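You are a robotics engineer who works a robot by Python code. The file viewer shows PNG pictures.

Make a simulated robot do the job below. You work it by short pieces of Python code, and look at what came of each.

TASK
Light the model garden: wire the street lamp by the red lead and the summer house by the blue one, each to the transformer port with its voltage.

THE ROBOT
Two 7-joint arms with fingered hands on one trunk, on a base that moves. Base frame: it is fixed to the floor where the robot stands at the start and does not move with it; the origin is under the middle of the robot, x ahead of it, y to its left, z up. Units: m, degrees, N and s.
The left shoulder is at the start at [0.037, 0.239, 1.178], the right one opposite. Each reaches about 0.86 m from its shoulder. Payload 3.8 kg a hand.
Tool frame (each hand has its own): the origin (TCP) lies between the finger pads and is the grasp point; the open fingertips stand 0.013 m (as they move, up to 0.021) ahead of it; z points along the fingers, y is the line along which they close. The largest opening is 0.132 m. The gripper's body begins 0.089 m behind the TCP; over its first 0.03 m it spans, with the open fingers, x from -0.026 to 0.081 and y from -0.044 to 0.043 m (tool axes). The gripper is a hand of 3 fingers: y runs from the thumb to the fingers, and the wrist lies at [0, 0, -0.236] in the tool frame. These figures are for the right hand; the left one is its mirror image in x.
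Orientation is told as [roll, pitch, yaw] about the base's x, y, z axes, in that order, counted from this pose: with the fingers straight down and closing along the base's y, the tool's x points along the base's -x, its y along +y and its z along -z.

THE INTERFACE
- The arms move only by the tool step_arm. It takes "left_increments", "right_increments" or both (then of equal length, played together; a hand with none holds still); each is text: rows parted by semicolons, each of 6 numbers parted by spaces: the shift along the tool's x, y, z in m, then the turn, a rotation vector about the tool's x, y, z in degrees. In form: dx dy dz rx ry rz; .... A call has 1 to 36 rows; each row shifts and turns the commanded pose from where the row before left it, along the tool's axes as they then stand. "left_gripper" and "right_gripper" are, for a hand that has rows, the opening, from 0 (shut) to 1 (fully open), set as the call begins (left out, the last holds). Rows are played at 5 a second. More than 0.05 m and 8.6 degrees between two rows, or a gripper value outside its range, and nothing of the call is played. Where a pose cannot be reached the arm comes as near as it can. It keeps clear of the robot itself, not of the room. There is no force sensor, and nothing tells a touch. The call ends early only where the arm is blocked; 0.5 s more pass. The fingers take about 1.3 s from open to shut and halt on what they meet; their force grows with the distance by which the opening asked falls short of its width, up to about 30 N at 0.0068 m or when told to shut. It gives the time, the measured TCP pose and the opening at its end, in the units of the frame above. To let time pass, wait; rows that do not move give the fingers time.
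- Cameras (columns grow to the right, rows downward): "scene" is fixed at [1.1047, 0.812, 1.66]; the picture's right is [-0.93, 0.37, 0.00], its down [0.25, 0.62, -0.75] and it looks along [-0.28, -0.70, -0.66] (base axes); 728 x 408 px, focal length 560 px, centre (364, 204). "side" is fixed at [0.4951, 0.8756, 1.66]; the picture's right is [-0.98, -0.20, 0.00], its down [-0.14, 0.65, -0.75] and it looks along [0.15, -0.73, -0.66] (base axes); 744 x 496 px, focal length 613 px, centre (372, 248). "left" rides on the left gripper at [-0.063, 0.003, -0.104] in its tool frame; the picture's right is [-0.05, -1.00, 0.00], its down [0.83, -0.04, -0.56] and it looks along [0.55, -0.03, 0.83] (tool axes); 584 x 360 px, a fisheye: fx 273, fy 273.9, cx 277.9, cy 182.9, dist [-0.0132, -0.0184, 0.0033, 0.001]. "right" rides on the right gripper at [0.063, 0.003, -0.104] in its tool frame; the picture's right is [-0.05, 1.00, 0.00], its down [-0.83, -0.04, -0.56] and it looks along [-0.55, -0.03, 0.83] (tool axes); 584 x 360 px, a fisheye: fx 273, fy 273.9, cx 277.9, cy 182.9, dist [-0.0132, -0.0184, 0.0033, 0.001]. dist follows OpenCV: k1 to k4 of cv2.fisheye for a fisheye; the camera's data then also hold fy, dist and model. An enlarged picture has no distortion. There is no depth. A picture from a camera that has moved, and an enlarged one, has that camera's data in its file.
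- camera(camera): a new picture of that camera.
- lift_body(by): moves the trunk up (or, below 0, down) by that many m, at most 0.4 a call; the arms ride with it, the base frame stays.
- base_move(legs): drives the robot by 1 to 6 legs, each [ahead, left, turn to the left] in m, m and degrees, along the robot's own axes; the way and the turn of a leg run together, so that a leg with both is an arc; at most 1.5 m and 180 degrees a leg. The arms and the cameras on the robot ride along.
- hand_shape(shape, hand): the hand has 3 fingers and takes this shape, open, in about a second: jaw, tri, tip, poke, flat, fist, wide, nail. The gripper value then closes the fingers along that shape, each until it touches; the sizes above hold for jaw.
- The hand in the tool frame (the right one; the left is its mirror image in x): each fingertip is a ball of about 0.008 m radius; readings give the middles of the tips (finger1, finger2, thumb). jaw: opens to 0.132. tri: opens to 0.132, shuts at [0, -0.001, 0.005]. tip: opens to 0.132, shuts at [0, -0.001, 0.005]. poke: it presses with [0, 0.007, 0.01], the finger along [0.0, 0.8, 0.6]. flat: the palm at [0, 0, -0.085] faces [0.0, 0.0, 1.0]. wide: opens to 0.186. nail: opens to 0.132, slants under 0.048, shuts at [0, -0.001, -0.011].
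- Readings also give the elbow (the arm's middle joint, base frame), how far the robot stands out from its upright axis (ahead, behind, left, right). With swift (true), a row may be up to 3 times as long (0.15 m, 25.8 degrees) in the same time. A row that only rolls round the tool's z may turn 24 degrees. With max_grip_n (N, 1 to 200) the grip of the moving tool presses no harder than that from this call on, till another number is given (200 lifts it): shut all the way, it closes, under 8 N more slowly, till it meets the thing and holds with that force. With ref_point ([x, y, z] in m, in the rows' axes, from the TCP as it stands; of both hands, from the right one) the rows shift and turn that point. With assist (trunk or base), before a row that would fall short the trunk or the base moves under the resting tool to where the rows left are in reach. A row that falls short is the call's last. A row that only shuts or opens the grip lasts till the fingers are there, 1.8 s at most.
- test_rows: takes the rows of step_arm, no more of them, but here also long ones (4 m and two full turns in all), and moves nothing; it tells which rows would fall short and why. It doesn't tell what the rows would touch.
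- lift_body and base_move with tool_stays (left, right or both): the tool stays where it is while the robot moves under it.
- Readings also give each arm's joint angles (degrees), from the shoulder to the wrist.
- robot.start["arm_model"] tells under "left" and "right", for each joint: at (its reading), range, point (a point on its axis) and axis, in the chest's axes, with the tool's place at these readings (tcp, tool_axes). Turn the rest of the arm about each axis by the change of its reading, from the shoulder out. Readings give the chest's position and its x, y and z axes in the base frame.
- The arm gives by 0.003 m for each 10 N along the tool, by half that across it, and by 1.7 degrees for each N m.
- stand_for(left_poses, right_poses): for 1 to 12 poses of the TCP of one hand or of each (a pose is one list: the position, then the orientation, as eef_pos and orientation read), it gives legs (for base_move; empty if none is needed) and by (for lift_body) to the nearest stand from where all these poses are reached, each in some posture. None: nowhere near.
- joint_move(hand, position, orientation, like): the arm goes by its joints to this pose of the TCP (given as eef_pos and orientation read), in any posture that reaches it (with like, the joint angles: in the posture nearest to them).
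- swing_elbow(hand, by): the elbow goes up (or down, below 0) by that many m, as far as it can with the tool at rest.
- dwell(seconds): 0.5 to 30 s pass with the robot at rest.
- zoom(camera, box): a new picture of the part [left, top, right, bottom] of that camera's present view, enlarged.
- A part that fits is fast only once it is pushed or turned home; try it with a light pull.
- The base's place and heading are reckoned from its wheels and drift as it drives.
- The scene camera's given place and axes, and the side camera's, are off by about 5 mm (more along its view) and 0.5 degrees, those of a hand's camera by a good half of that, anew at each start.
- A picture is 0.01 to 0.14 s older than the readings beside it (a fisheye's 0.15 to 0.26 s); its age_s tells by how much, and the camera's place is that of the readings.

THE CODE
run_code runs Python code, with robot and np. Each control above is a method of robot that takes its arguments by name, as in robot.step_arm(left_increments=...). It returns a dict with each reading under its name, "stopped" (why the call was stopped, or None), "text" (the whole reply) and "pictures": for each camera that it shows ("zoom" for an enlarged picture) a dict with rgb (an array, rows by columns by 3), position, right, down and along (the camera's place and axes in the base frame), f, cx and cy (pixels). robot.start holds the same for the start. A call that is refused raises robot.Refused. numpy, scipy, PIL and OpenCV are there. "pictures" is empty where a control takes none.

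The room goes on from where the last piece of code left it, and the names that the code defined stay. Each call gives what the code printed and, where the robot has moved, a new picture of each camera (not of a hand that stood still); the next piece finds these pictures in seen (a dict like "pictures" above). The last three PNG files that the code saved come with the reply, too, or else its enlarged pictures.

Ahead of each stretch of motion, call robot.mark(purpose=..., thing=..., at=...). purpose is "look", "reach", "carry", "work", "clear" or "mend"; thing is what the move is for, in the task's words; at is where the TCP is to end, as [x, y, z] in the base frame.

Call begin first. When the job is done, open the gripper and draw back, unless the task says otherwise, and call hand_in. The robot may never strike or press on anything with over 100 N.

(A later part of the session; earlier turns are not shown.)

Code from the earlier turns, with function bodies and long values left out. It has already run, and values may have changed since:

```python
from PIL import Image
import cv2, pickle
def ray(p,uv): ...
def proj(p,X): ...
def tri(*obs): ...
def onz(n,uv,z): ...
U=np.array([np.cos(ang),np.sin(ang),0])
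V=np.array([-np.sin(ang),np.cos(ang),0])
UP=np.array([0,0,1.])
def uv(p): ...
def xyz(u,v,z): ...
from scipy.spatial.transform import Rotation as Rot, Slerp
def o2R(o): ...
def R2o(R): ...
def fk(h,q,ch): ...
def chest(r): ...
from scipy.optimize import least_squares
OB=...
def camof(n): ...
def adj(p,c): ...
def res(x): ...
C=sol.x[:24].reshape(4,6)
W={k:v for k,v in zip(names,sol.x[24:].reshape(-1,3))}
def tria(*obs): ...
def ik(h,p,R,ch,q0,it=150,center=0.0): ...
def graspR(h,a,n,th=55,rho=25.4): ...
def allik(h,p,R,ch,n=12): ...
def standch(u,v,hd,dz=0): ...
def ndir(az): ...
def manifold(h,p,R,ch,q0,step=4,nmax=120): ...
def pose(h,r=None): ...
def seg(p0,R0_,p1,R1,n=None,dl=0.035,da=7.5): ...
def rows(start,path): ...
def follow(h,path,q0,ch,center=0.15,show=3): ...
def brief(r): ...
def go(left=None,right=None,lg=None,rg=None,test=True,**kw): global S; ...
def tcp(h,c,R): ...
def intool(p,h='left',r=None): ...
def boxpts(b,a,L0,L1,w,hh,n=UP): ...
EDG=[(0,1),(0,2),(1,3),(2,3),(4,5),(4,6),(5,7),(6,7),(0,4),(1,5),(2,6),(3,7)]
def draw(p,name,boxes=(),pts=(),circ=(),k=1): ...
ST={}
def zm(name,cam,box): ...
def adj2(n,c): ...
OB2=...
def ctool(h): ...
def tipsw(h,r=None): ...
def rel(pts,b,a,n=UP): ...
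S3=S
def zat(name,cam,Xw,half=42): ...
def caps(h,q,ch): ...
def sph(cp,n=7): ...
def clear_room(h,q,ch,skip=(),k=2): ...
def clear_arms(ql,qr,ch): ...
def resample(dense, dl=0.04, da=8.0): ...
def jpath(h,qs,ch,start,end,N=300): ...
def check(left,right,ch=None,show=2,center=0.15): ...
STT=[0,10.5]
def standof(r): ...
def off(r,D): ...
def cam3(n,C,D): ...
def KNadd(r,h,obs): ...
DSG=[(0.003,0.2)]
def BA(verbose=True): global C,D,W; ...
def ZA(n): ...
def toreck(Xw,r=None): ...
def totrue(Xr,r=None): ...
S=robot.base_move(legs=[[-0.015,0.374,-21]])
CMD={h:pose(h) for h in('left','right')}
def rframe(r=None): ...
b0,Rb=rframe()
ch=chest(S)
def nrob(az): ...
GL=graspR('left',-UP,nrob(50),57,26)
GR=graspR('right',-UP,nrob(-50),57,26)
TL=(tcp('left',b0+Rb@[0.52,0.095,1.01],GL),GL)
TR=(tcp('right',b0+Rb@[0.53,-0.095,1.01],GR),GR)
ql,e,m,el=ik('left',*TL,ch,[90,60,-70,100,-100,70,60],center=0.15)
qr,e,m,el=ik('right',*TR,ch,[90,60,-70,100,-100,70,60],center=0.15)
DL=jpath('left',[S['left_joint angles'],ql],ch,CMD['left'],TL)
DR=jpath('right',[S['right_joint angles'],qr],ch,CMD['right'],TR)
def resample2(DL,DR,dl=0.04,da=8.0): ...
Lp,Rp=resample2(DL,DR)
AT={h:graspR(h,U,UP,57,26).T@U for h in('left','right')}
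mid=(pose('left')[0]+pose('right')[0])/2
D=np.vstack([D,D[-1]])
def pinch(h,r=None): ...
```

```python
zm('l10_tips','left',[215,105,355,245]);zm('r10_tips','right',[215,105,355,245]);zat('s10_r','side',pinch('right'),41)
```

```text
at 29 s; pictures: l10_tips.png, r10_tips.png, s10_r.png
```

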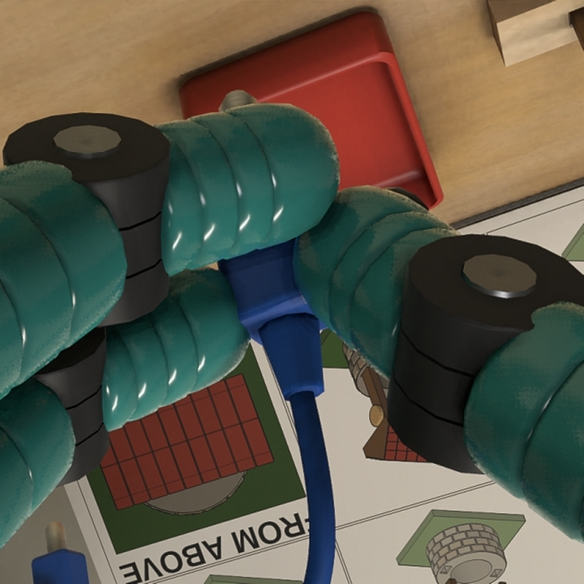

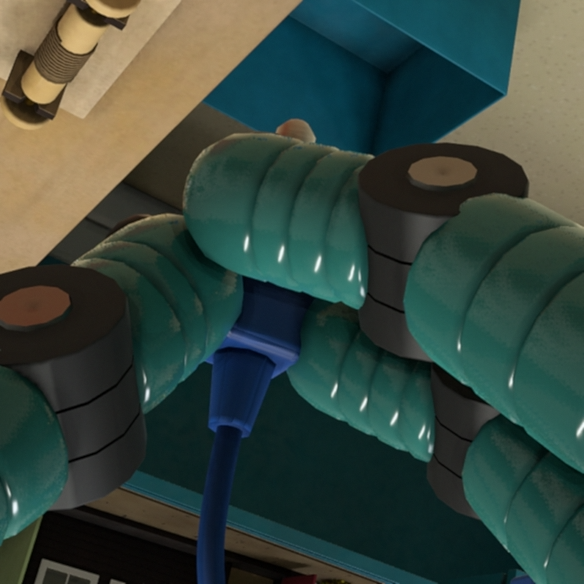

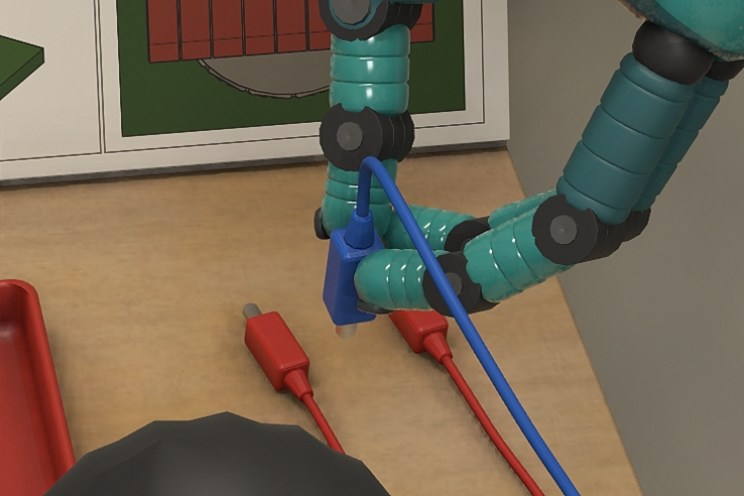

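```python
def inhand(h,tobs,bobs):
    r_=ST[tobs[0][0]]
    t,e1=tria(*tobs);b,e2=tria(*bobs);t=toreck(t,r_);b=toreck(b,r_)
    d=(t-b)/np.linalg.norm(t-b)
    print(h,'tip',intool(t,h,r_)*1000,e1,'boot',intool(b,h,r_)*1000,e2,'len',np.linalg.norm(t-b)*1000,'dir uv',uv(d))
    return intool(t,h,r_),intool(b,h,r_)
IR=inhand('right',[('l10_o',(304,152)),('r10_tips',(295,138))],[('l10_o',(345,458)),('r10_tips',(229,430))])
inhand('right',[('c10_r',(333,278)),('s10_r',(346,330))],[('c10_r',(362,178)),('s10_r',(363,214))])
p,e=tria(('r10_o',(250,449)),('l10_tips',(305,393)));print('L boot',intool(toreck(p))*1000,e, 'at grasp',intool(W['b2b'],'left',S3)*1000,intool(W['b2t'],'left',S3)*1000)
def legto(u,v,hd,r=None):
    b0,Rb=rframe(r);h0=(r or S)['robot x, y, heading'][2];th=np.radians(hd+18.8-h0)
    d=Rb.T@(xyz(u,v,0)-b0);k=1 if abs(th)<1e-6 else (th/2)/np.sin(th/2)
    l=Rot.from_rotvec([0,0,-th/2]).as_matrix()@d*k
    return [float(l[0]),float(l[1]),float(np.degrees(th))]
def sweep(legs,n=8):
    b,Rb=rframe();cp,cR=chest(S);cp=Rb.T@(cp-b);cR=Rb.T@cR
    for leg in legs:
        for i in range(n):
            th=np.radians(leg[2])/n;k=1 if abs(th)<1e-9 else np.sin(th/2)/(th/2)
            b=b+Rb@Rot.from_rotvec([0,0,th/2]).as_matrix()@np.array([leg[0],leg[1],0])/n*k;Rb=Rb@Rot.from_rotvec([0,0,th]).as_matrix()
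            c_=(b+Rb@cp,Rb@cR)
            print(uv(b)[:2],clear_room('left',S['left_joint angles'],c_),clear_room('right',S['right_joint angles'],c_))
leg=legto(0.998,0.365,-90);print(leg);sweep([leg])
```

```text
right tip [ 5.5205  3.3181 28.4745] [0.9, 0.9] boot [-15.503   -6.1364  -6.7425] [0.9, 0.9] len 42.090508240521444 dir uv [ 0.0024 -0.0153 -0.9999]
right tip [ 5.9969  2.2809 31.5563] [0.2, 0.2] boot [-14.6726  -6.9167  -2.9446] [0.1, 0.1] len 41.25692262502244 dir uv [ 0.0021 -0.0176 -0.9998]
L boot [16.1664 -3.9419 -3.909 ] [0.6, 0.6] at grasp [13.9276 -6.3273 -4.0717] [-6.3711  3.6822 31.3565]
[0.4166205645193035, 0.7545554329175924, -50.6]
[0.2676 0.4517] [(192, 'rack', 'th2'), (211, 'table', 'f2')] [(174, 'tray', 'f2'), (183, 'posts', 'th2')]
[0.3728 0.4744] [(179, 'rack', 'th2'), (202, 'table', 'f2')] [(145, 'posts', 'th2'), (167, 'rack', 'f2')]
[0.4799 0.4855] [(168, 'rack', 'f2'), (193, 'table', 'f2')] [(116, 'posts', 'th2'), (149, 'rack', 'f2')]
[0.5876 0.4847] [(177, 'rack', 'g2'), (189, 'table', 'f2')] [(100, 'posts', 'f2'), (146, 'rack', 'f2')]
[0.6946 0.472 ] [(173, 'roof', 'f2'), (189, 'table', 'f2')] [(90, 'posts', 'f2'), (146, 'rack', 'f2')]
[0.7994 0.4476] [(155, 'well', 'f2'), (161, 'roof', 'f2')] [(89, 'posts', 'f2'), (146, 'rack', 'f2')]
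[0.901  0.4118] [(125, 'lantern', 'th'), (135, 'well', 'f2')] [(110, 'posts', 'f2'), (120, 'house', 'th2')]
[0.998 0.365] [(51, 'lantern', 'th'), (91, 'lpost', 'th')] [(86, 'house', 'th2'), (144, 'posts', 'f2')]
at 29 s; pictures: none, as the robot has not moved
```

```python
S=robot.base_move(legs=[leg])
brief(S);CMD={h:pose(h) for h in('left','right')}
b=S['robot x, y, heading'];print(uv(np.array([b[0],b[1],0])),b[2]-18.8)
STT.append(S['time_s']-0.05);DSG.append((0.015,1.0));D=np.vstack([D,D[-1]])
S11=S
```

```text
stopped: stopped in leg 1: the robot was blocked (the scanner: something stands in the base's way); the commanded pose is now the measured one t 40.5 base [0.7914, 0.6671, -68.7] chest [0.7893, 0.6731, 1.1718]
left [1.0766, 0.2262, 1.0099] [-16.2, 29.5, 30.9] w 0.0028 [[-0.0116, 0.0026, 0.0023], [0.0118, 0.0113, 0.0058], [0.0, -0.0097, 0.0035]] q [103.4, 69.9, -88.7, 112.2, -88.4, 45.5, 80.6] elb [1.3078, 0.5829, 1.2642]
right [0.8898, 0.1433, 1.0099] [-16.0, -29.4, 11.7] w 0.0001 [[0.0118, 0.001, 0.0033], [-0.0118, 0.001, 0.0037], [0.0001, -0.0027, 0.002]] q [108.4, 68.1, -95.0, 109.5, -84.9, 42.3, 78.7] elb [0.4869, 0.2543, 1.2784]
[0.9642 0.3765 0.    ] -87.5
at 40 s; pictures: scene, right, left, side
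```

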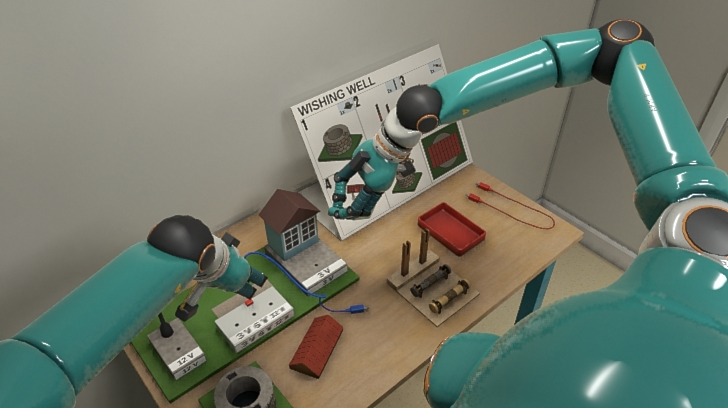

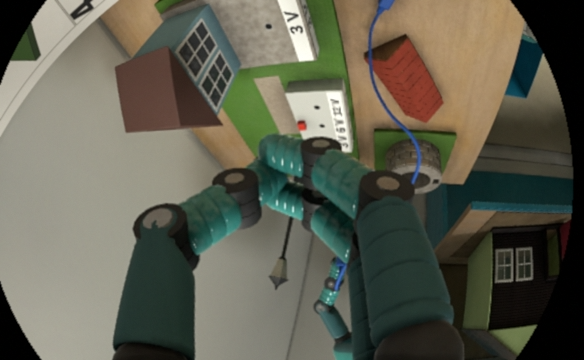

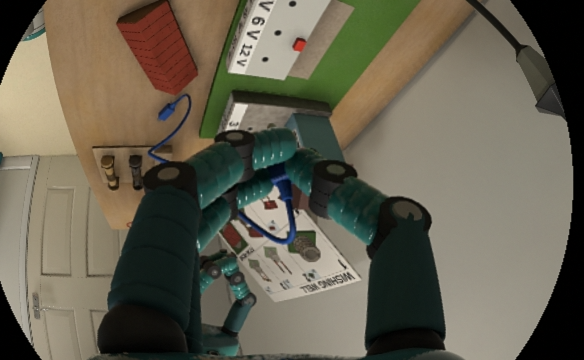

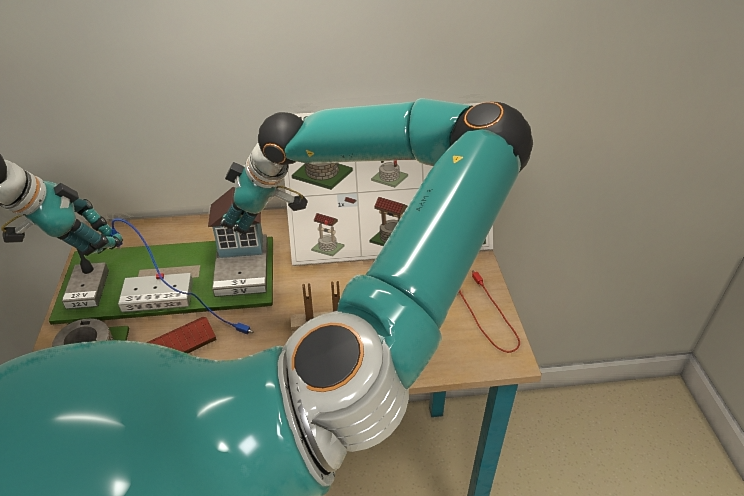

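```python
zm('l11_tips','left',[215,105,355,245]);zm('s11_a','side',[60,190,300,350]);zm('c11_a','scene',[200,220,490,383])
```

```text
at 40 s; pictures: l11_tips.png, s11_a.png, c11_a.png
```

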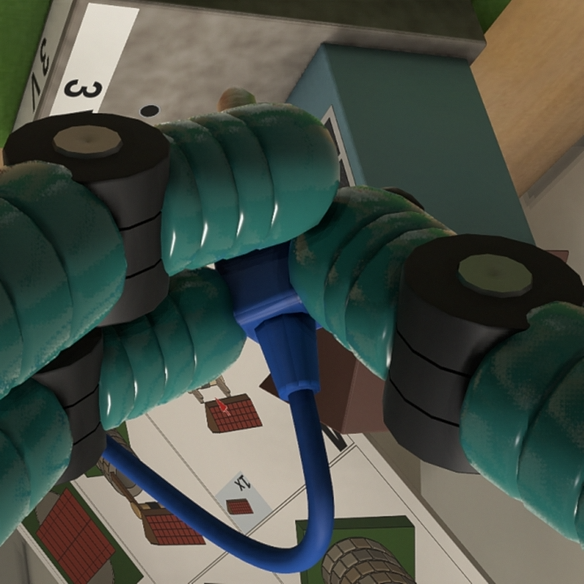

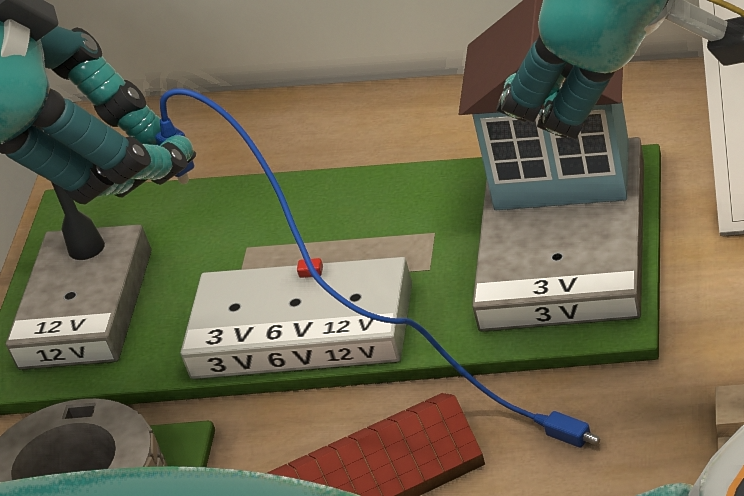

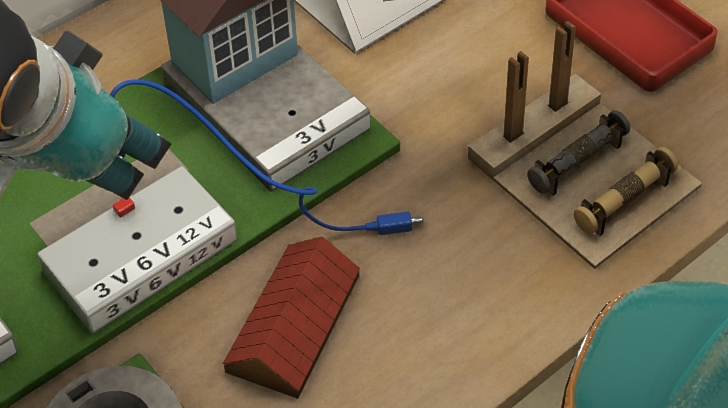

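```python
zm('l11_tr','left',[235,0,315,80]);zm('r11_tr','right',[255,15,345,140]);zm('l11_h','left',[225,95,285,155])
```

```text
at 40 s; pictures: l11_tr.png, r11_tr.png, l11_h.png
```

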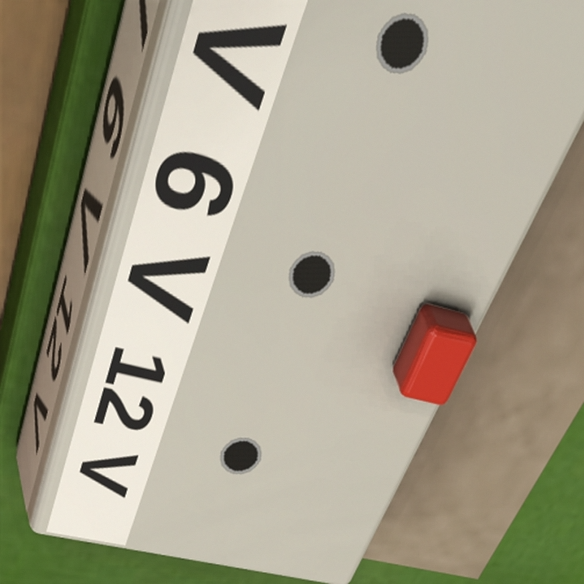

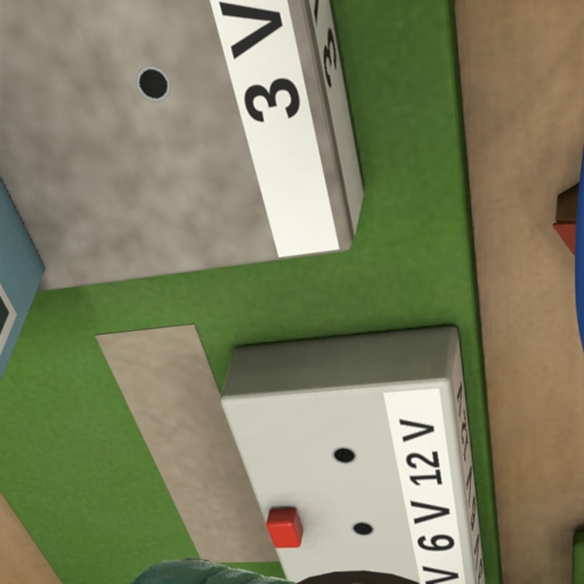

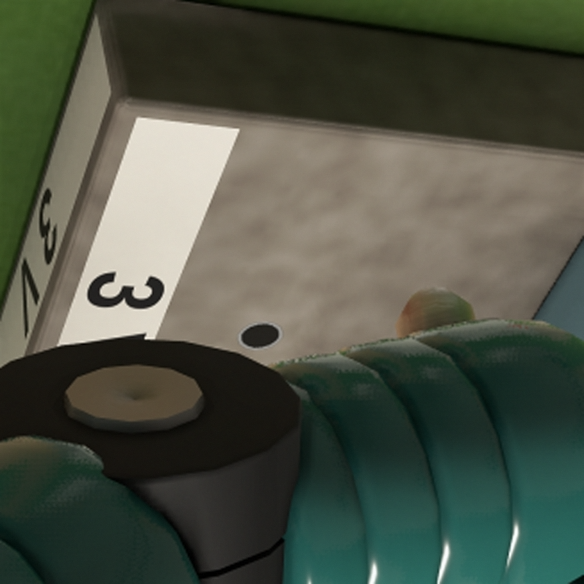

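```python
OB['T3'].append(('l11_tr',(402,43)));OB['T6']+=[('l11_tr',(311.5,274)),('r11_tr',(363,528.5))];OB['T12']+=[('l11_tr',(240.5,455.5)),('r11_tr',(344,455))]
OB['house']+=[('r11_tr',(153,83.5)),('l11_h',(260,335.5))]
OB2['rp_t10']=[('l10_o',(304,152)),('r10_tips',(295,138)),('c10_r',(333,278)),('s10_r',(346,330))]
OB2['rp_b10']=[('l10_o',(345,458)),('r10_tips',(229,430)),('c10_r',(362,178)),('s10_r',(363,214))]
OB2['lab1']=[('l11_tr',(46,532)),('r11_tr',(438,389)),('s_tr',(517,287)),('c_tr',(581,222))]
OB2['lab2']=[('l11_tr',(126,546)),('r11_tr',(384,393)),('s_tr',(521,248)),('c_tr',(555,194))]
OB2['lab3']=[('l11_h',(137,117)),('r11_tr',(339,250)),('s_house',(201,346)),('c_house',(310,316))]
OB2['lab4']=[('l11_h',(239,129)),('r11_tr',(280,256)),('s_house',(202,310)),('c_house',(282,288))]
BA(False)
for k in['T3','T6','T12','lamp','house','b2t','r1t','lab1','lab2','lab3','lab4']: print(k,uv(W[k]))
t,e=tria(('s11_a',(592,439)),('c11_a',(419,221)));b,e2=tria(('s11_a',(535,418)),('c11_a',(366,227)));print(uv(t),uv(b),e,e2)
cpts=[(201,177),(350,169),(490,157),(600,148),(670,149),(715,168),(740,200),(744,225),(735,260),(705,285),(620,299),(420,307),(226,314)]
cw=np.array([onz(ZA('s_blue'),q,0.803) for q in cpts]);print('cord length',np.linalg.norm(np.diff(cw,axis=0),axis=1).sum())
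print('left pinch',uv(totrue(pinch('left'))),'right',uv(totrue(pinch('right'))))
ch=chest(S)
for z in(1.18,1.22,1.26):
  for u_,v_ in[(1.0,-0.13),(0.97,-0.13),(1.0,-0.18)]:
    R=CMD['left'][1];q,e,m,el=ik('left',tcp('left',xyz(u_,v_,z),R),R,ch,S['left_joint angles'],center=0.1);print(z,u_,v_,np.round(q),round(e,4),round(m),uv(el))
```

```text
[[ -0.2936  -0.2742   0.3998 -10.6378   8.1203  -1.8533]
 [  0.1234  -0.4207   0.0392  -0.2453  10.6197   5.9841]
 [ -0.0616   0.4964  -0.3474  -2.0928   3.2845  -3.5295]
 [  0.0667   0.3584  -0.3128   1.7539  -0.0153  -0.8563]] 
D [[-0.0569  0.0245 -0.0294]
 [ 2.4929  1.095   0.0349]
 [-1.5613 -3.8158 -0.2236]] rms 1.0049641203044148
[(('b2t', 'l2_tips'), np.float64(-4.3)), (('rp_t10', 'l10_o'), np.float64(3.4)), (('rp_b10', 'r10_tips'), np.float64(3.4)), (('rp_b10', 'c10_r'), np.float64(3.3)), (('rp_t10', 'r10_tips'), np.float64(3.2)), (('lab2', 'l11_tr'), np.float64(-2.9))]
T3 [ 1.0961 -0.1866  0.837 ]
T6 [ 1.06   -0.1866  0.837 ]
T12 [ 1.0238 -0.1867  0.837 ]
lamp [ 1.1984 -0.2094  0.837 ]
house [ 0.9024 -0.2092  0.837 ]
b2t [0.5898 0.027  0.8062]
r1t [ 0.4896 -0.1787  0.8063]
lab1 [ 0.9989 -0.1547  0.8369]
lab2 [ 0.999  -0.1702  0.8371]
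lab3 [ 0.9505 -0.175   0.8368]
lab4 [ 0.9507 -0.1906  0.8369]
[ 0.8807 -0.0806  0.8074] [ 0.9149 -0.1022  0.807 ] [0.3, 0.3] [0.2, 0.2]
cord length 0.35109694408036723
left pinch [ 1.0804 -0.1398  1.0088] right [ 0.891  -0.1567  1.0088]
1.18 1.0 -0.13 [116.  59. -73. 101. -77.  68.  85.] 0.0 43 [1.3608 0.1001 1.3205]
1.18 0.97 -0.13 [118.  55. -73.  99. -78.  67.  88.] 0.0 45 [1.3376 0.0883 1.3241]
1.18 1.0 -0.18 [116.  54. -74.  88. -76.  68.  76.] 0.0 47 [1.338  0.0839 1.3145]
1.22 1.0 -0.13 [120.  59. -72.  96. -73.  71.  82.] 0.0 44 [1.3523 0.1044 1.3382]
1.22 0.97 -0.13 [121.  54. -72.  94. -74.  71.  85.] 0.0 44 [1.3294 0.0936 1.3419]
1.22 1.0 -0.18 [120.  53. -74.  83. -72.  72.  74.] 0.0 43 [1.3279 0.088  1.3329]
1.26 1.0 -0.13 [124.  57. -71.  90. -69.  75.  80.] 0.0 40 [1.3414 0.1087 1.3558]
1.26 0.97 -0.13 [125.  53. -72.  88. -71.  75.  82.] 0.0 40 [1.3186 0.0991 1.3595]
1.26 1.0 -0.18 [124.  52. -73.  77. -69.  76.  71.] 0.0 39 [1.3149 0.0923 1.3513]
at 40 s; pictures: none, as the robot has not moved
```

```python
def spline(pts,n,ease=False):
    from scipy.interpolate import make_interp_spline
    pts=np.array(pts);d=np.concatenate([[0],np.cumsum(np.linalg.norm(np.diff(pts,axis=0),axis=1))]);f=make_interp_spline(d/d[-1],pts,k=min(2,len(pts)-1))
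    t=np.arange(1,n+1)/n
    if ease: t=1-(1-t)**1.7
    return f(t)
pl,Rl=CMD['left'];pr,Rr=CMD['right']
T_=lambda h,u,v,z,R:tcp(h,toreck(xyz(u,v,z)),R)
Lp=[(p,Rl) for p in spline([pl,T_('left',1.02,-0.145,1.07,Rl),T_('left',0.985,-0.15,1.14,Rl),T_('left',0.975,-0.15,1.225,Rl)],16,True)]
Rp=seg(pr,Rr,T_('right',0.845,-0.12,0.975,Rr),Rr,n=4)
Q=check(Lp,Rp,show=3)
robot.mark(purpose="mend",thing="blue lead's dropped plug",at=list(map(float,Lp[-1][0])))
go(left=Lp,right=Rp,rg=0.22)
S12=S
zm('s12_a','side',[130,150,330,340]);zm('c12_a','scene',[200,150,440,320])
```

```text
0 arms (147, 'g2', 'g2') L [103.  67. -84. 111. -89.  50.  83.] 0.0 [(86, 'lantern', 'th'), (127, 'lpost', 'th')] R [103.  70. -89. 112. -89.  44.  80.] 0.0 [(98, 'house', 'th2'), (119, 'posts', 'f2')]
3 arms (160, 'g2', 'box') L [106.  61. -76. 107. -87.  58.  86.] 0.0 [(140, 'lantern', 'th'), (165, 'house', 'th2')] R [ 90.  77. -80. 119. -95.  46.  80.] 0.0 [(72, 'posts', 'f2'), (114, 'rack', 'f2')]
6 arms (141, 'g2', 'box') L [111.  57. -73. 101. -83.  64.  86.] 0.0 [(190, 'lantern', 'th'), (195, 'house', 'th2')] R [ 86.  76. -74. 119. -96.  49.  79.] 0.0 [(72, 'posts', 'f2'), (114, 'rack', 'f2')]
9 arms (148, 'g2', 'box') L [116.  55. -72.  96. -78.  68.  84.] 0.0 [(223, 'lantern', 'f2'), (232, 'house', 'th2')] R [ 84.  76. -71. 119. -96.  51.  79.] 0.0 [(72, 'posts', 'f2'), (114, 'rack', 'f2')]
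12 arms (164, 'g2', 'box') L [119.  54. -72.  92. -75.  71.  82.] 0.0 [(244, 'lantern', 'f2'), (261, 'house', 'f2')] R [ 82.  75. -70. 119. -96.  52.  79.] 0.0 [(72, 'posts', 'f2'), (114, 'rack', 'f2')]
15 arms (172, 'g2', 'box') L [121.  54. -72.  90. -74.  72.  81.] 0.0 [(253, 'lantern', 'f2'), (270, 'bench', 'upper')] R [ 81.  75. -68. 119. -97.  52.  79.] 0.0 [(72, 'posts', 'f2'), (114, 'rack', 'f2')]
left err mm [-0.3868 -1.209   0.497 ] deg [0. 0. 0.]
right err mm [-1.4805  0.4781  1.4782] deg [0. 0. 0.]
stopped: None t 43.9 base [0.7914, 0.6671, -68.7] chest [0.7894, 0.6728, 1.1714]
left [0.9799, 0.181, 1.2266] [-16.2, 29.5, 30.9] w 0.0026 [[-0.0116, 0.0026, 0.0023], [0.0118, 0.0113, 0.0058], [0.0, -0.0097, 0.0035]] q [124.4, 54.4, -77.1, 89.7, -70.3, 69.1, 80.1] elb [1.227, 0.5214, 1.3523]
right [0.8329, 0.1635, 0.9776] [-16.0, -29.4, 11.7] w 0.0287 [[0.0116, 0.0234, 0.0049], [-0.0122, 0.0222, 0.0046], [0.0002, -0.0229, 0.0034]] q [104.2, 77.2, -97.1, 119.2, -91.3, 38.5, 80.0] elb [0.4374, 0.2733, 1.2683]
at 44 s; pictures: scene, right, left, side, s12_a.png, c12_a.png
```

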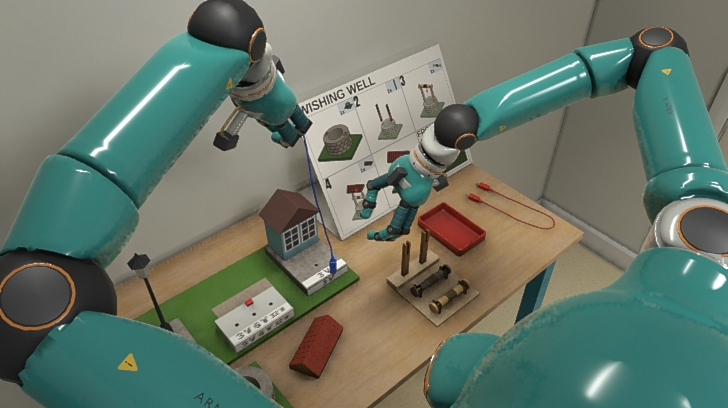

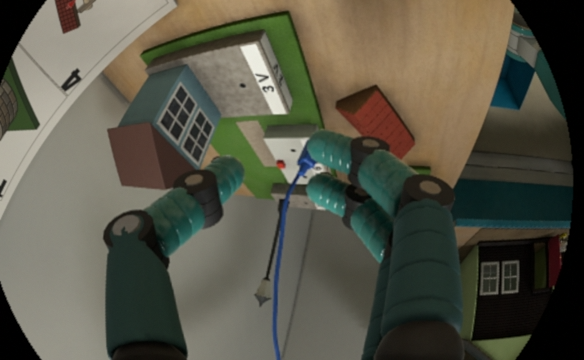

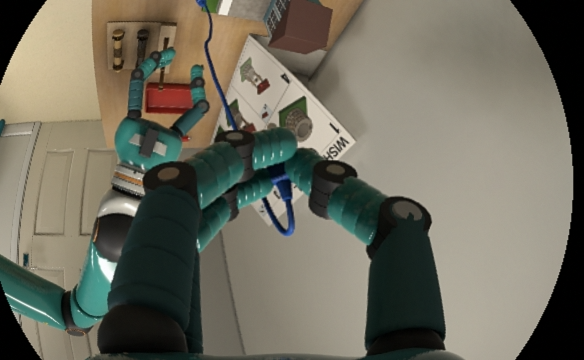

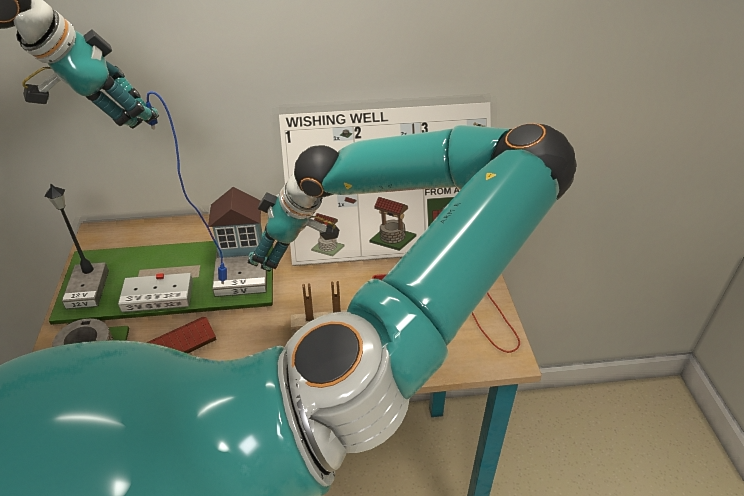

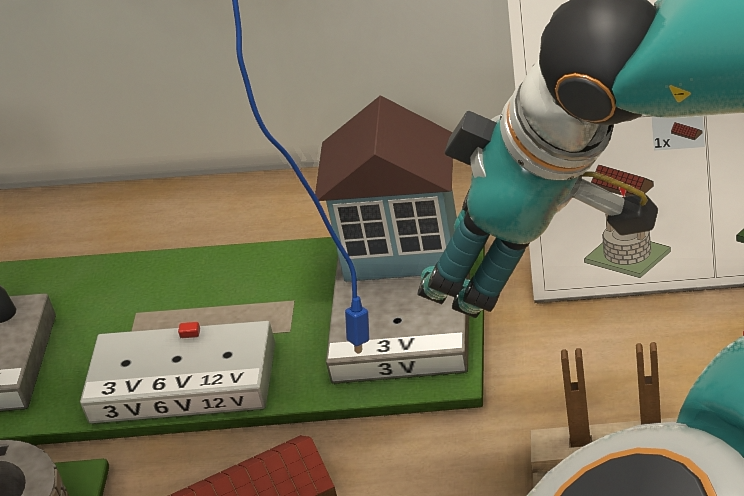

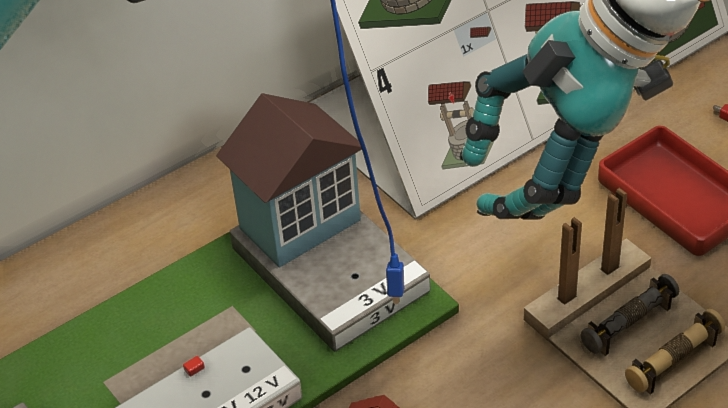

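```python
def bluec(p):
    im=p['rgb'].astype(int);m=(im[...,2]>im[...,0]+45)&(im[...,2]>im[...,1]+25)
    m=cv2.morphologyEx(m.astype(np.uint8),cv2.MORPH_OPEN,np.ones((21,21),np.uint8))>0
    y,x=np.nonzero(m);return round(x.mean(),1),round(y.mean(),1)
for i in range(3):
    r=robot.zoom(camera='side',box=[160,230,284,312]);print(bluec(r['pictures']['zoom']),r['text'][-60:])
zm('s12_p','side',[160,230,284,312]);zm('c12_p','scene',[272,230,393,298]);zm('r12_p','right',[275,125,345,195])
```

```text
(np.float64(308.2), np.float64(233.3)) 6.00 times; it has an f, cx and cy of its own
(np.float64(308.1), np.float64(233.2)) 6.00 times; it has an f, cx and cy of its own
(np.float64(308.2), np.float64(233.3)) 6.00 times; it has an f, cx and cy of its own
at 47 s; pictures: s12_p.png, c12_p.png, r12_p.png
```

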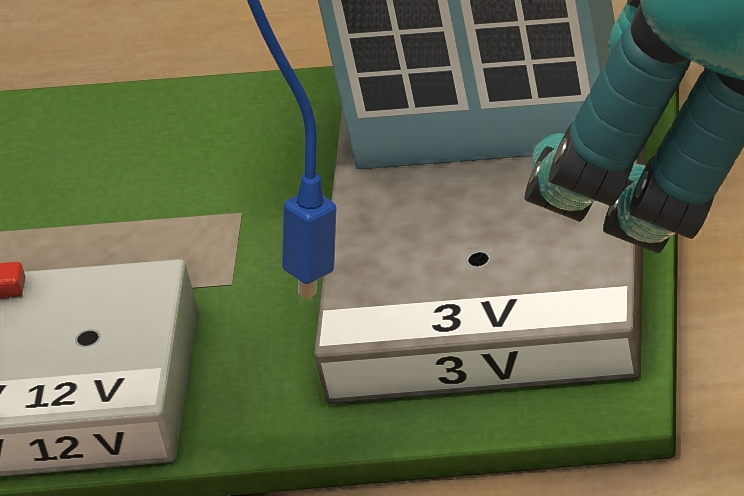

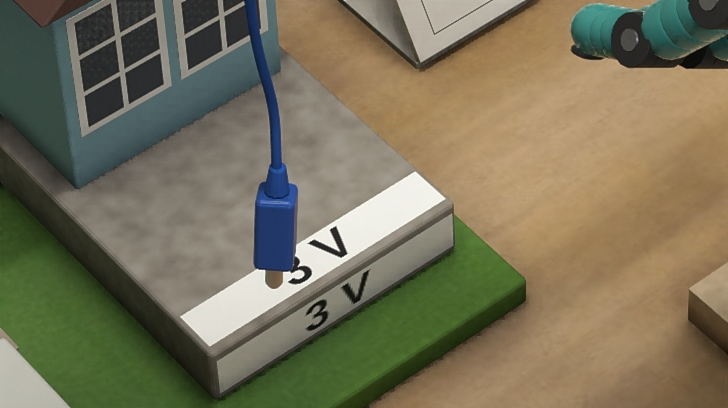

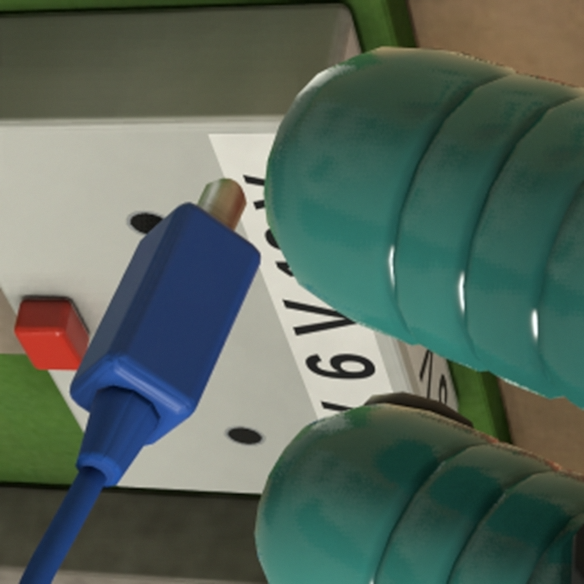

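```python
import time
def plugpos():
    a_=robot.zoom(camera='side',box=[160,230,284,312])['pictures']['zoom'];b_=robot.zoom(camera='scene',box=[272,230,393,298])['pictures']['zoom']
    p,e=tri((adj(a_,C[0]),bluec(a_)),(adj(b_,C[1]),bluec(b_)));return uv(p),e
print(plugpos())
for dt in(1.3,0.7):
    S=robot.dwell(seconds=dt);print(S['time_s'],plugpos())
```

```text
(array([ 0.9394, -0.1479,  0.9091]), [0.1, 0.1])
48.2 (array([ 0.9413, -0.1491,  0.909 ]), [0.0, 0.0])
48.9 (array([ 0.9413, -0.1491,  0.909 ]), [0.0, 0.0])
at 49 s; pictures: scene, side, 137_zoom.png, 139_zoom.png, 140_zoom.png
```

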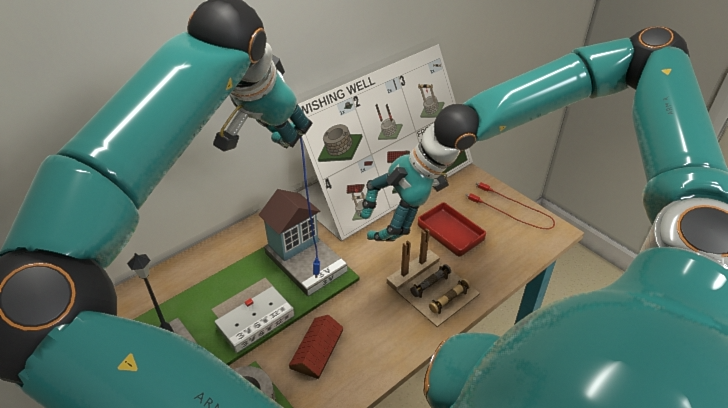

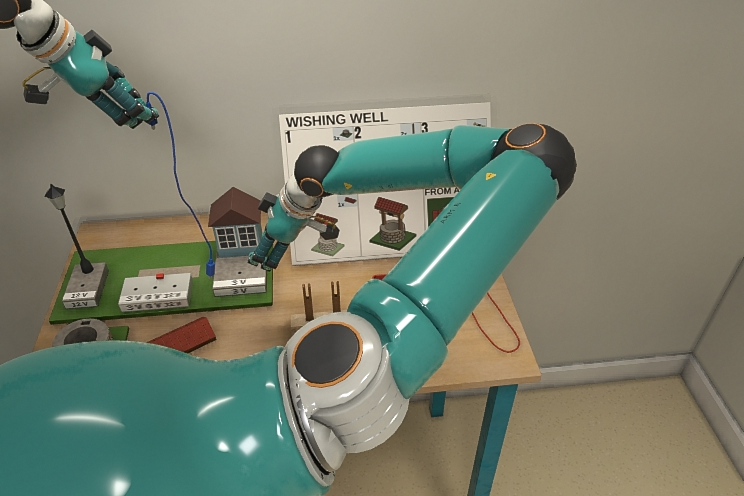

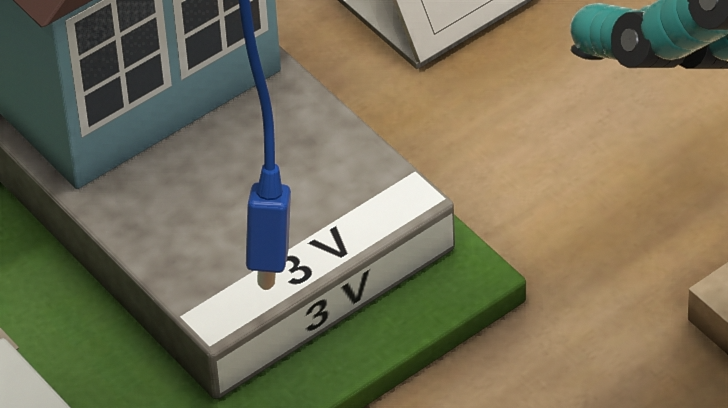

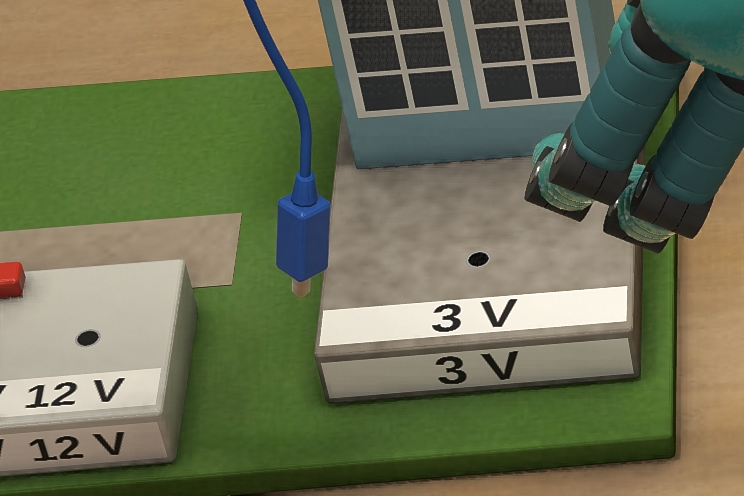

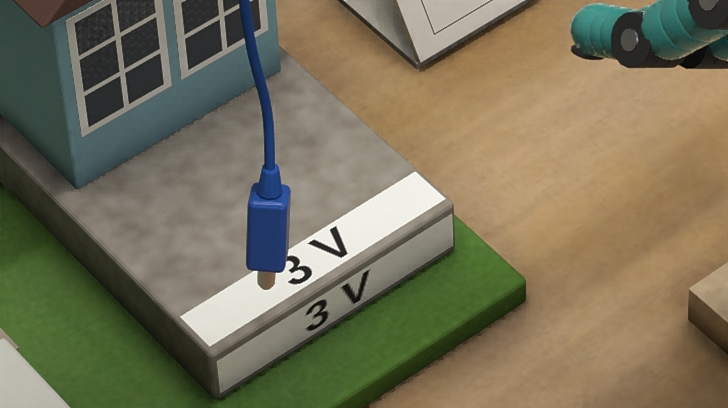

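```python
zm('s13_p','side',[160,230,284,312]);zm('c13_p','scene',[272,230,393,298]);zm('r13_p','right',[270,125,340,195])
def cmask(p,col):
    im=cv2.GaussianBlur(p['rgb'],(0,0),0.8).astype(float)+4
    if col=='blue': return (im[...,2]>1.45*im[...,0])&(im[...,2]>1.28*im[...,1])
    return (im[...,0]>2.0*im[...,1])&(im[...,0]>2.0*im[...,2])
SPH=np.array([v for v in np.random.default_rng(1).normal(size=(60,3))]);SPH/=np.linalg.norm(SPH,axis=1)[:,None]
def projN(p,Xs):
    d=Xs-p['position'];z=d@p['along'];return np.column_stack([p['cx']+p['f']*(d@p['right'])/z,p['cy']+p['f']*(d@p['down'])/z])
DIM=dict(w=0.0118,l0=0.009,l1=0.0345,rr=0.0012)
def plugparts(b,R,dim):
    # R columns: a, s, n ; b: boot end
    w=dim['w']/2-dim['rr'];body=np.array([[l,y,z] for l in(dim['l0']+dim['rr'],dim['l1']-dim['rr']) for y in(-w,w) for z in(-w,w)])
    t=np.linspace(0,2*np.pi,16,endpoint=False)
    boot=np.array([[l,r_*np.cos(x),r_*np.sin(x)] for l,r_ in((0,0.0025),(dim['l0'],0.0038)) for x in t])
    return [(b+body@R.T,dim['rr']),(b+boot@R.T,0)]
def sdist(p,parts,pts):
    o=[]
    for Xs,rr in parts:
        hull=cv2.convexHull(projN(p,Xs).astype(np.float32),returnPoints=False).ravel();H=projN(p,Xs)[hull]
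        A=H;B=np.roll(H,-1,0);E=B-A;t=np.clip(((pts[:,None]-A)*E).sum(2)/((E*E).sum(1)+1e-12),0,1)
        d=np.linalg.norm(pts[:,None]-(A+t[...,None]*E),axis=2).min(1)
        cr=E[:,0]*(pts[:,None,1]-A[:,1])-E[:,1]*(pts[:,None,0]-A[:,0]);ins=(cr>=0).all(1)|(cr<=0).all(1)
        sc=((Xs.mean(0)-p['position'])@p['along'])/p['f']
        o.append(np.where(ins,-d,d)*sc-rr)
    return np.min(o,0)
def fitplug(names,col,b,R,freedim=False,gate=0.004,shift=0.0006,flat=False):
    cams=[ZA(n) for n in names];cont=[]
    for p in cams:
        m=cv2.morphologyEx(cmask(p,col).astype(np.uint8),cv2.MORPH_CLOSE,np.ones((5,5),np.uint8))
        m=cv2.resize(m,None,fx=2,fy=2,interpolation=cv2.INTER_NEAREST)
        cs=cv2.findContours(m,cv2.RETR_EXTERNAL,cv2.CHAIN_APPROX_NONE)[0]
        cont.append((np.vstack([c[:,0] for c in cs if len(c)>60])+0.5)/2)
    x=np.zeros(10+2*len(cams))
    def mod(x):
        d=dict(DIM)
        if freedim: d=dict(w=DIM['w']+x[6],l0=DIM['l0']+x[7],l1=DIM['l1']+x[8],rr=DIM['rr']+x[9])
        return b+x[:3],R@Rot.from_rotvec(x[3:6]*50).as_matrix(),d
    for g in(gate,gate/2,0.0008):
        sel=[]
        for i,(p,c_) in enumerate(zip(cams,cont)):
            bb,RR,dd=mod(x);sh=x[10+2*i]*p['right']+x[11+2*i]*p['down']
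            q=c_[np.abs(sdist(p,plugparts(bb+sh,RR,dd),c_))<g];sel.append(q[::max(1,len(q)//120)])
        def res(x):
            bb,RR,dd=mod(x)
            o=[sdist(p,plugparts(bb+x[10+2*i]*p['right']+x[11+2*i]*p['down'],RR,dd),q)/0.0003 for i,(p,q) in enumerate(zip(cams,sel))]
            return np.concatenate(o+[x[6:10]/0.002,x[10:]/shift*2]+([np.array([RR[2,0],RR[2,1]])/0.002] if flat else []))
        so=least_squares(res,x,x_scale=0.001,loss='soft_l1',diff_step=None,max_nfev=25);x=so.x
    bb,RR,dd=mod(x)
    print('rms mm',np.sqrt((so.fun**2).mean())*0.3,'n',[len(q) for q in sel],'shifts',x[10:]*1000,{k:round(v*1000,2) for k,v in dd.items()} if freedim else '')
    ims=[]
    for i,p in enumerate(cams):
        B=np.array([bb+RR@[l,y*dd['w']/2,z*dd['w']/2] for l in(dd['l0'],dd['l1']) for y in(-1,1) for z in(-1,1)])
        im=p['rgb'].copy()
        for i_,j_ in EDG: cv2.line(im,*[tuple(np.round((proj(p,B[k])-0.5)*16).astype(int)) for k in(i_,j_)],(255,255,0),1,cv2.LINE_AA,4)
        for l in(0,0.0415): cv2.circle(im,tuple(np.round((proj(p,bb+RR[:,0]*l)-0.5)*16).astype(int)),32,(255,0,255),-1,cv2.LINE_AA,4)
        c0=proj(p,bb+RR[:,0]*0.021);hw=p['f']*0.03/((bb-p['position'])@p['along'])
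        ims.append(cv2.warpAffine(im,np.array([[200/hw,0,200-c0[0]*200/hw],[0,200/hw,200-c0[1]*200/hw]]),(400,400)))
    Image.fromarray(np.hstack(ims)).save('fit.png')
    return bb,RR,dd
def frameof(a,n):
    a=np.array(a,float)/np.linalg.norm(a);n=n-a*(n@a);n/=np.linalg.norm(n);return np.column_stack([a,np.cross(n,a),n])
t,e=tria(('s13_p',(301,288)),('c13_p',(266,281)));b,e2=tria(('s13_p',(305,176)),('c13_p',(270,168)));print(uv(t),uv(b),e,e2)
bb,RR,dd=fitplug(['s13_p','c13_p','r13_p'],'blue',b,frameof(t-b,ndir(-65)),freedim=True)
print(uv(bb),'a',uv(RR[:,0]),'n',uv(RR[:,2]),np.degrees(np.arctan2(RR[:,2]@U,RR[:,2]@V)))
```

```text
[ 0.9451 -0.1469  0.8883] [ 0.9371 -0.1513  0.9292] [0.1, 0.1] [0.2, 0.2]
rms mm 0.27079988751673423 n [145, 139, 124] shifts [ 0.09    0.2663  0.0328  0.2835 -1.198   0.687 ] {'w': np.float64(10.92), 'l0': np.float64(11.62), 'l1': np.float64(36.81), 'rr': np.float64(1.16)}
[ 0.9365 -0.1516  0.932 ] a [ 0.1958  0.1077 -0.9747] n [-0.7316  0.678  -0.072 ] -47.1778414827902
at 49 s; pictures: c13_p.png, r13_p.png, fit.png
```

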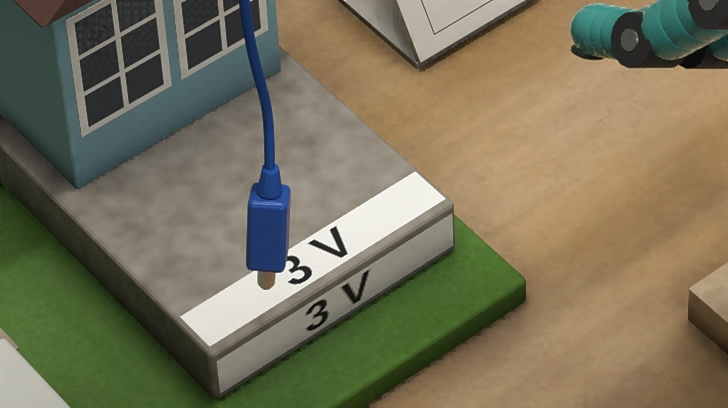

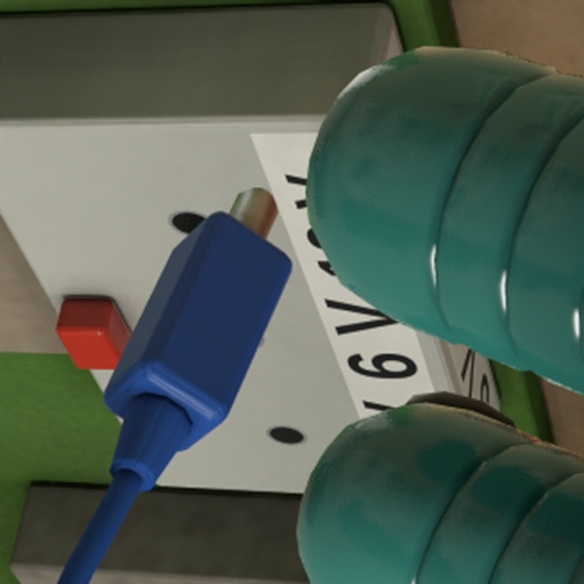

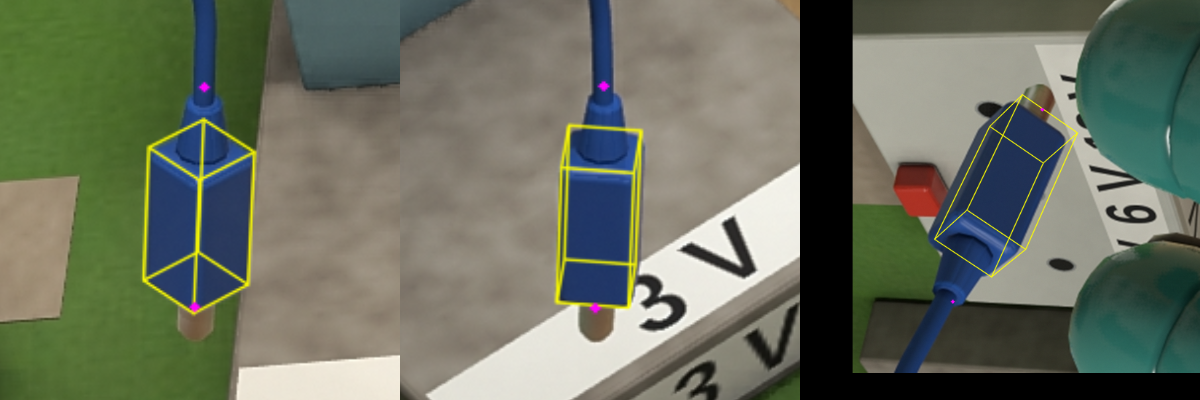

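```python
DIM.update(w=0.011,l0=0.009,l1=0.034)
bb=bb+RR[:,0]*0.0027
Rz,_=off(S,D);ah,nh=Rz.T@RR[:,0],Rz.T@RR[:,2];bh=toreck(bb)
G=graspR('right',ah,nh,57,28.5);cg=bh+ah*0.0142+nh*0.0008
pg=tcp('right',cg,G);pr,Rr=CMD['right']
pm=pg+nh*0.035-ah*0.01
Rp=seg(pr,Rr,pm,G,n=4)+seg(pm,G,pg+nh*0.008,G,n=2)+[(pg,G)]*2
Q=check(None,Rp,show=3)
robot.mark(purpose="mend",thing="blue lead's dropped plug",at=list(map(float,pg)))
go(right=Rp)
print(rel(tipsw('right'),bh,ah,nh))
zm('s14_p','side',[160,230,284,312]);zm('c14_p','scene',[272,230,393,298]);zm('r14_p','right',[215,105,355,245])
```

```text
0 arms (171, 'g2', 'box') R [ 97.  74. -90. 118. -94.  39.  83.] 0.0 [(77, 'posts', 'f2'), (107, 'rack', 'f2')]
3 arms (177, 'g2', 'box') R [ 83.  66. -80. 112. -98.  38.  87.] 0.0 [(47, 'posts', 'cam'), (75, 'roof', 'f2')]
6 arms (158, 'g2', 'fore') R [ 81.  59. -76. 106. -99.  41.  86.] 0.0 [(51, 'posts', 'cam'), (65, 'roof', 'f2')]
7 arms (158, 'g2', 'fore') R [  81.   59.  -75.  106. -100.   41.   86.] 0.0 [(51, 'posts', 'cam'), (65, 'roof', 'f2')]
right err mm [0.1527 0.957  0.1549] deg [-0.0444  0.0529  0.2438]
stopped: None t 50.7 base [0.7914, 0.6671, -68.7] chest [0.7905, 0.6731, 1.1713]
left [0.9796, 0.1814, 1.2268] [-16.2, 29.5, 30.9] w 0.0026 [[-0.0116, 0.0026, 0.0023], [0.0118, 0.0113, 0.0058], [0.0, -0.0097, 0.0035]] q [124.5, 54.4, -77.1, 89.7, -70.3, 69.2, 80.2] elb [1.227, 0.5214, 1.3523]
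right [0.9331, 0.1673, 0.9157] [-7.1, -38.3, 4.2] w 0.0287 [[0.0116, 0.0234, 0.0049], [-0.0122, 0.0222, 0.0046], [0.0002, -0.0229, 0.0034]] q [96.4, 59.9, -96.2, 105.8, -92.5, 28.0, 87.4] elb [0.5156, 0.2344, 1.2163]
[[ 28.7714 -13.4832  23.7095]
 [ 16.8499 -23.8676   5.8765]
 [ 10.035   21.6442  -2.5757]]
at 51 s; pictures: scene, right, side, s14_p.png, c14_p.png, r14_p.png
```

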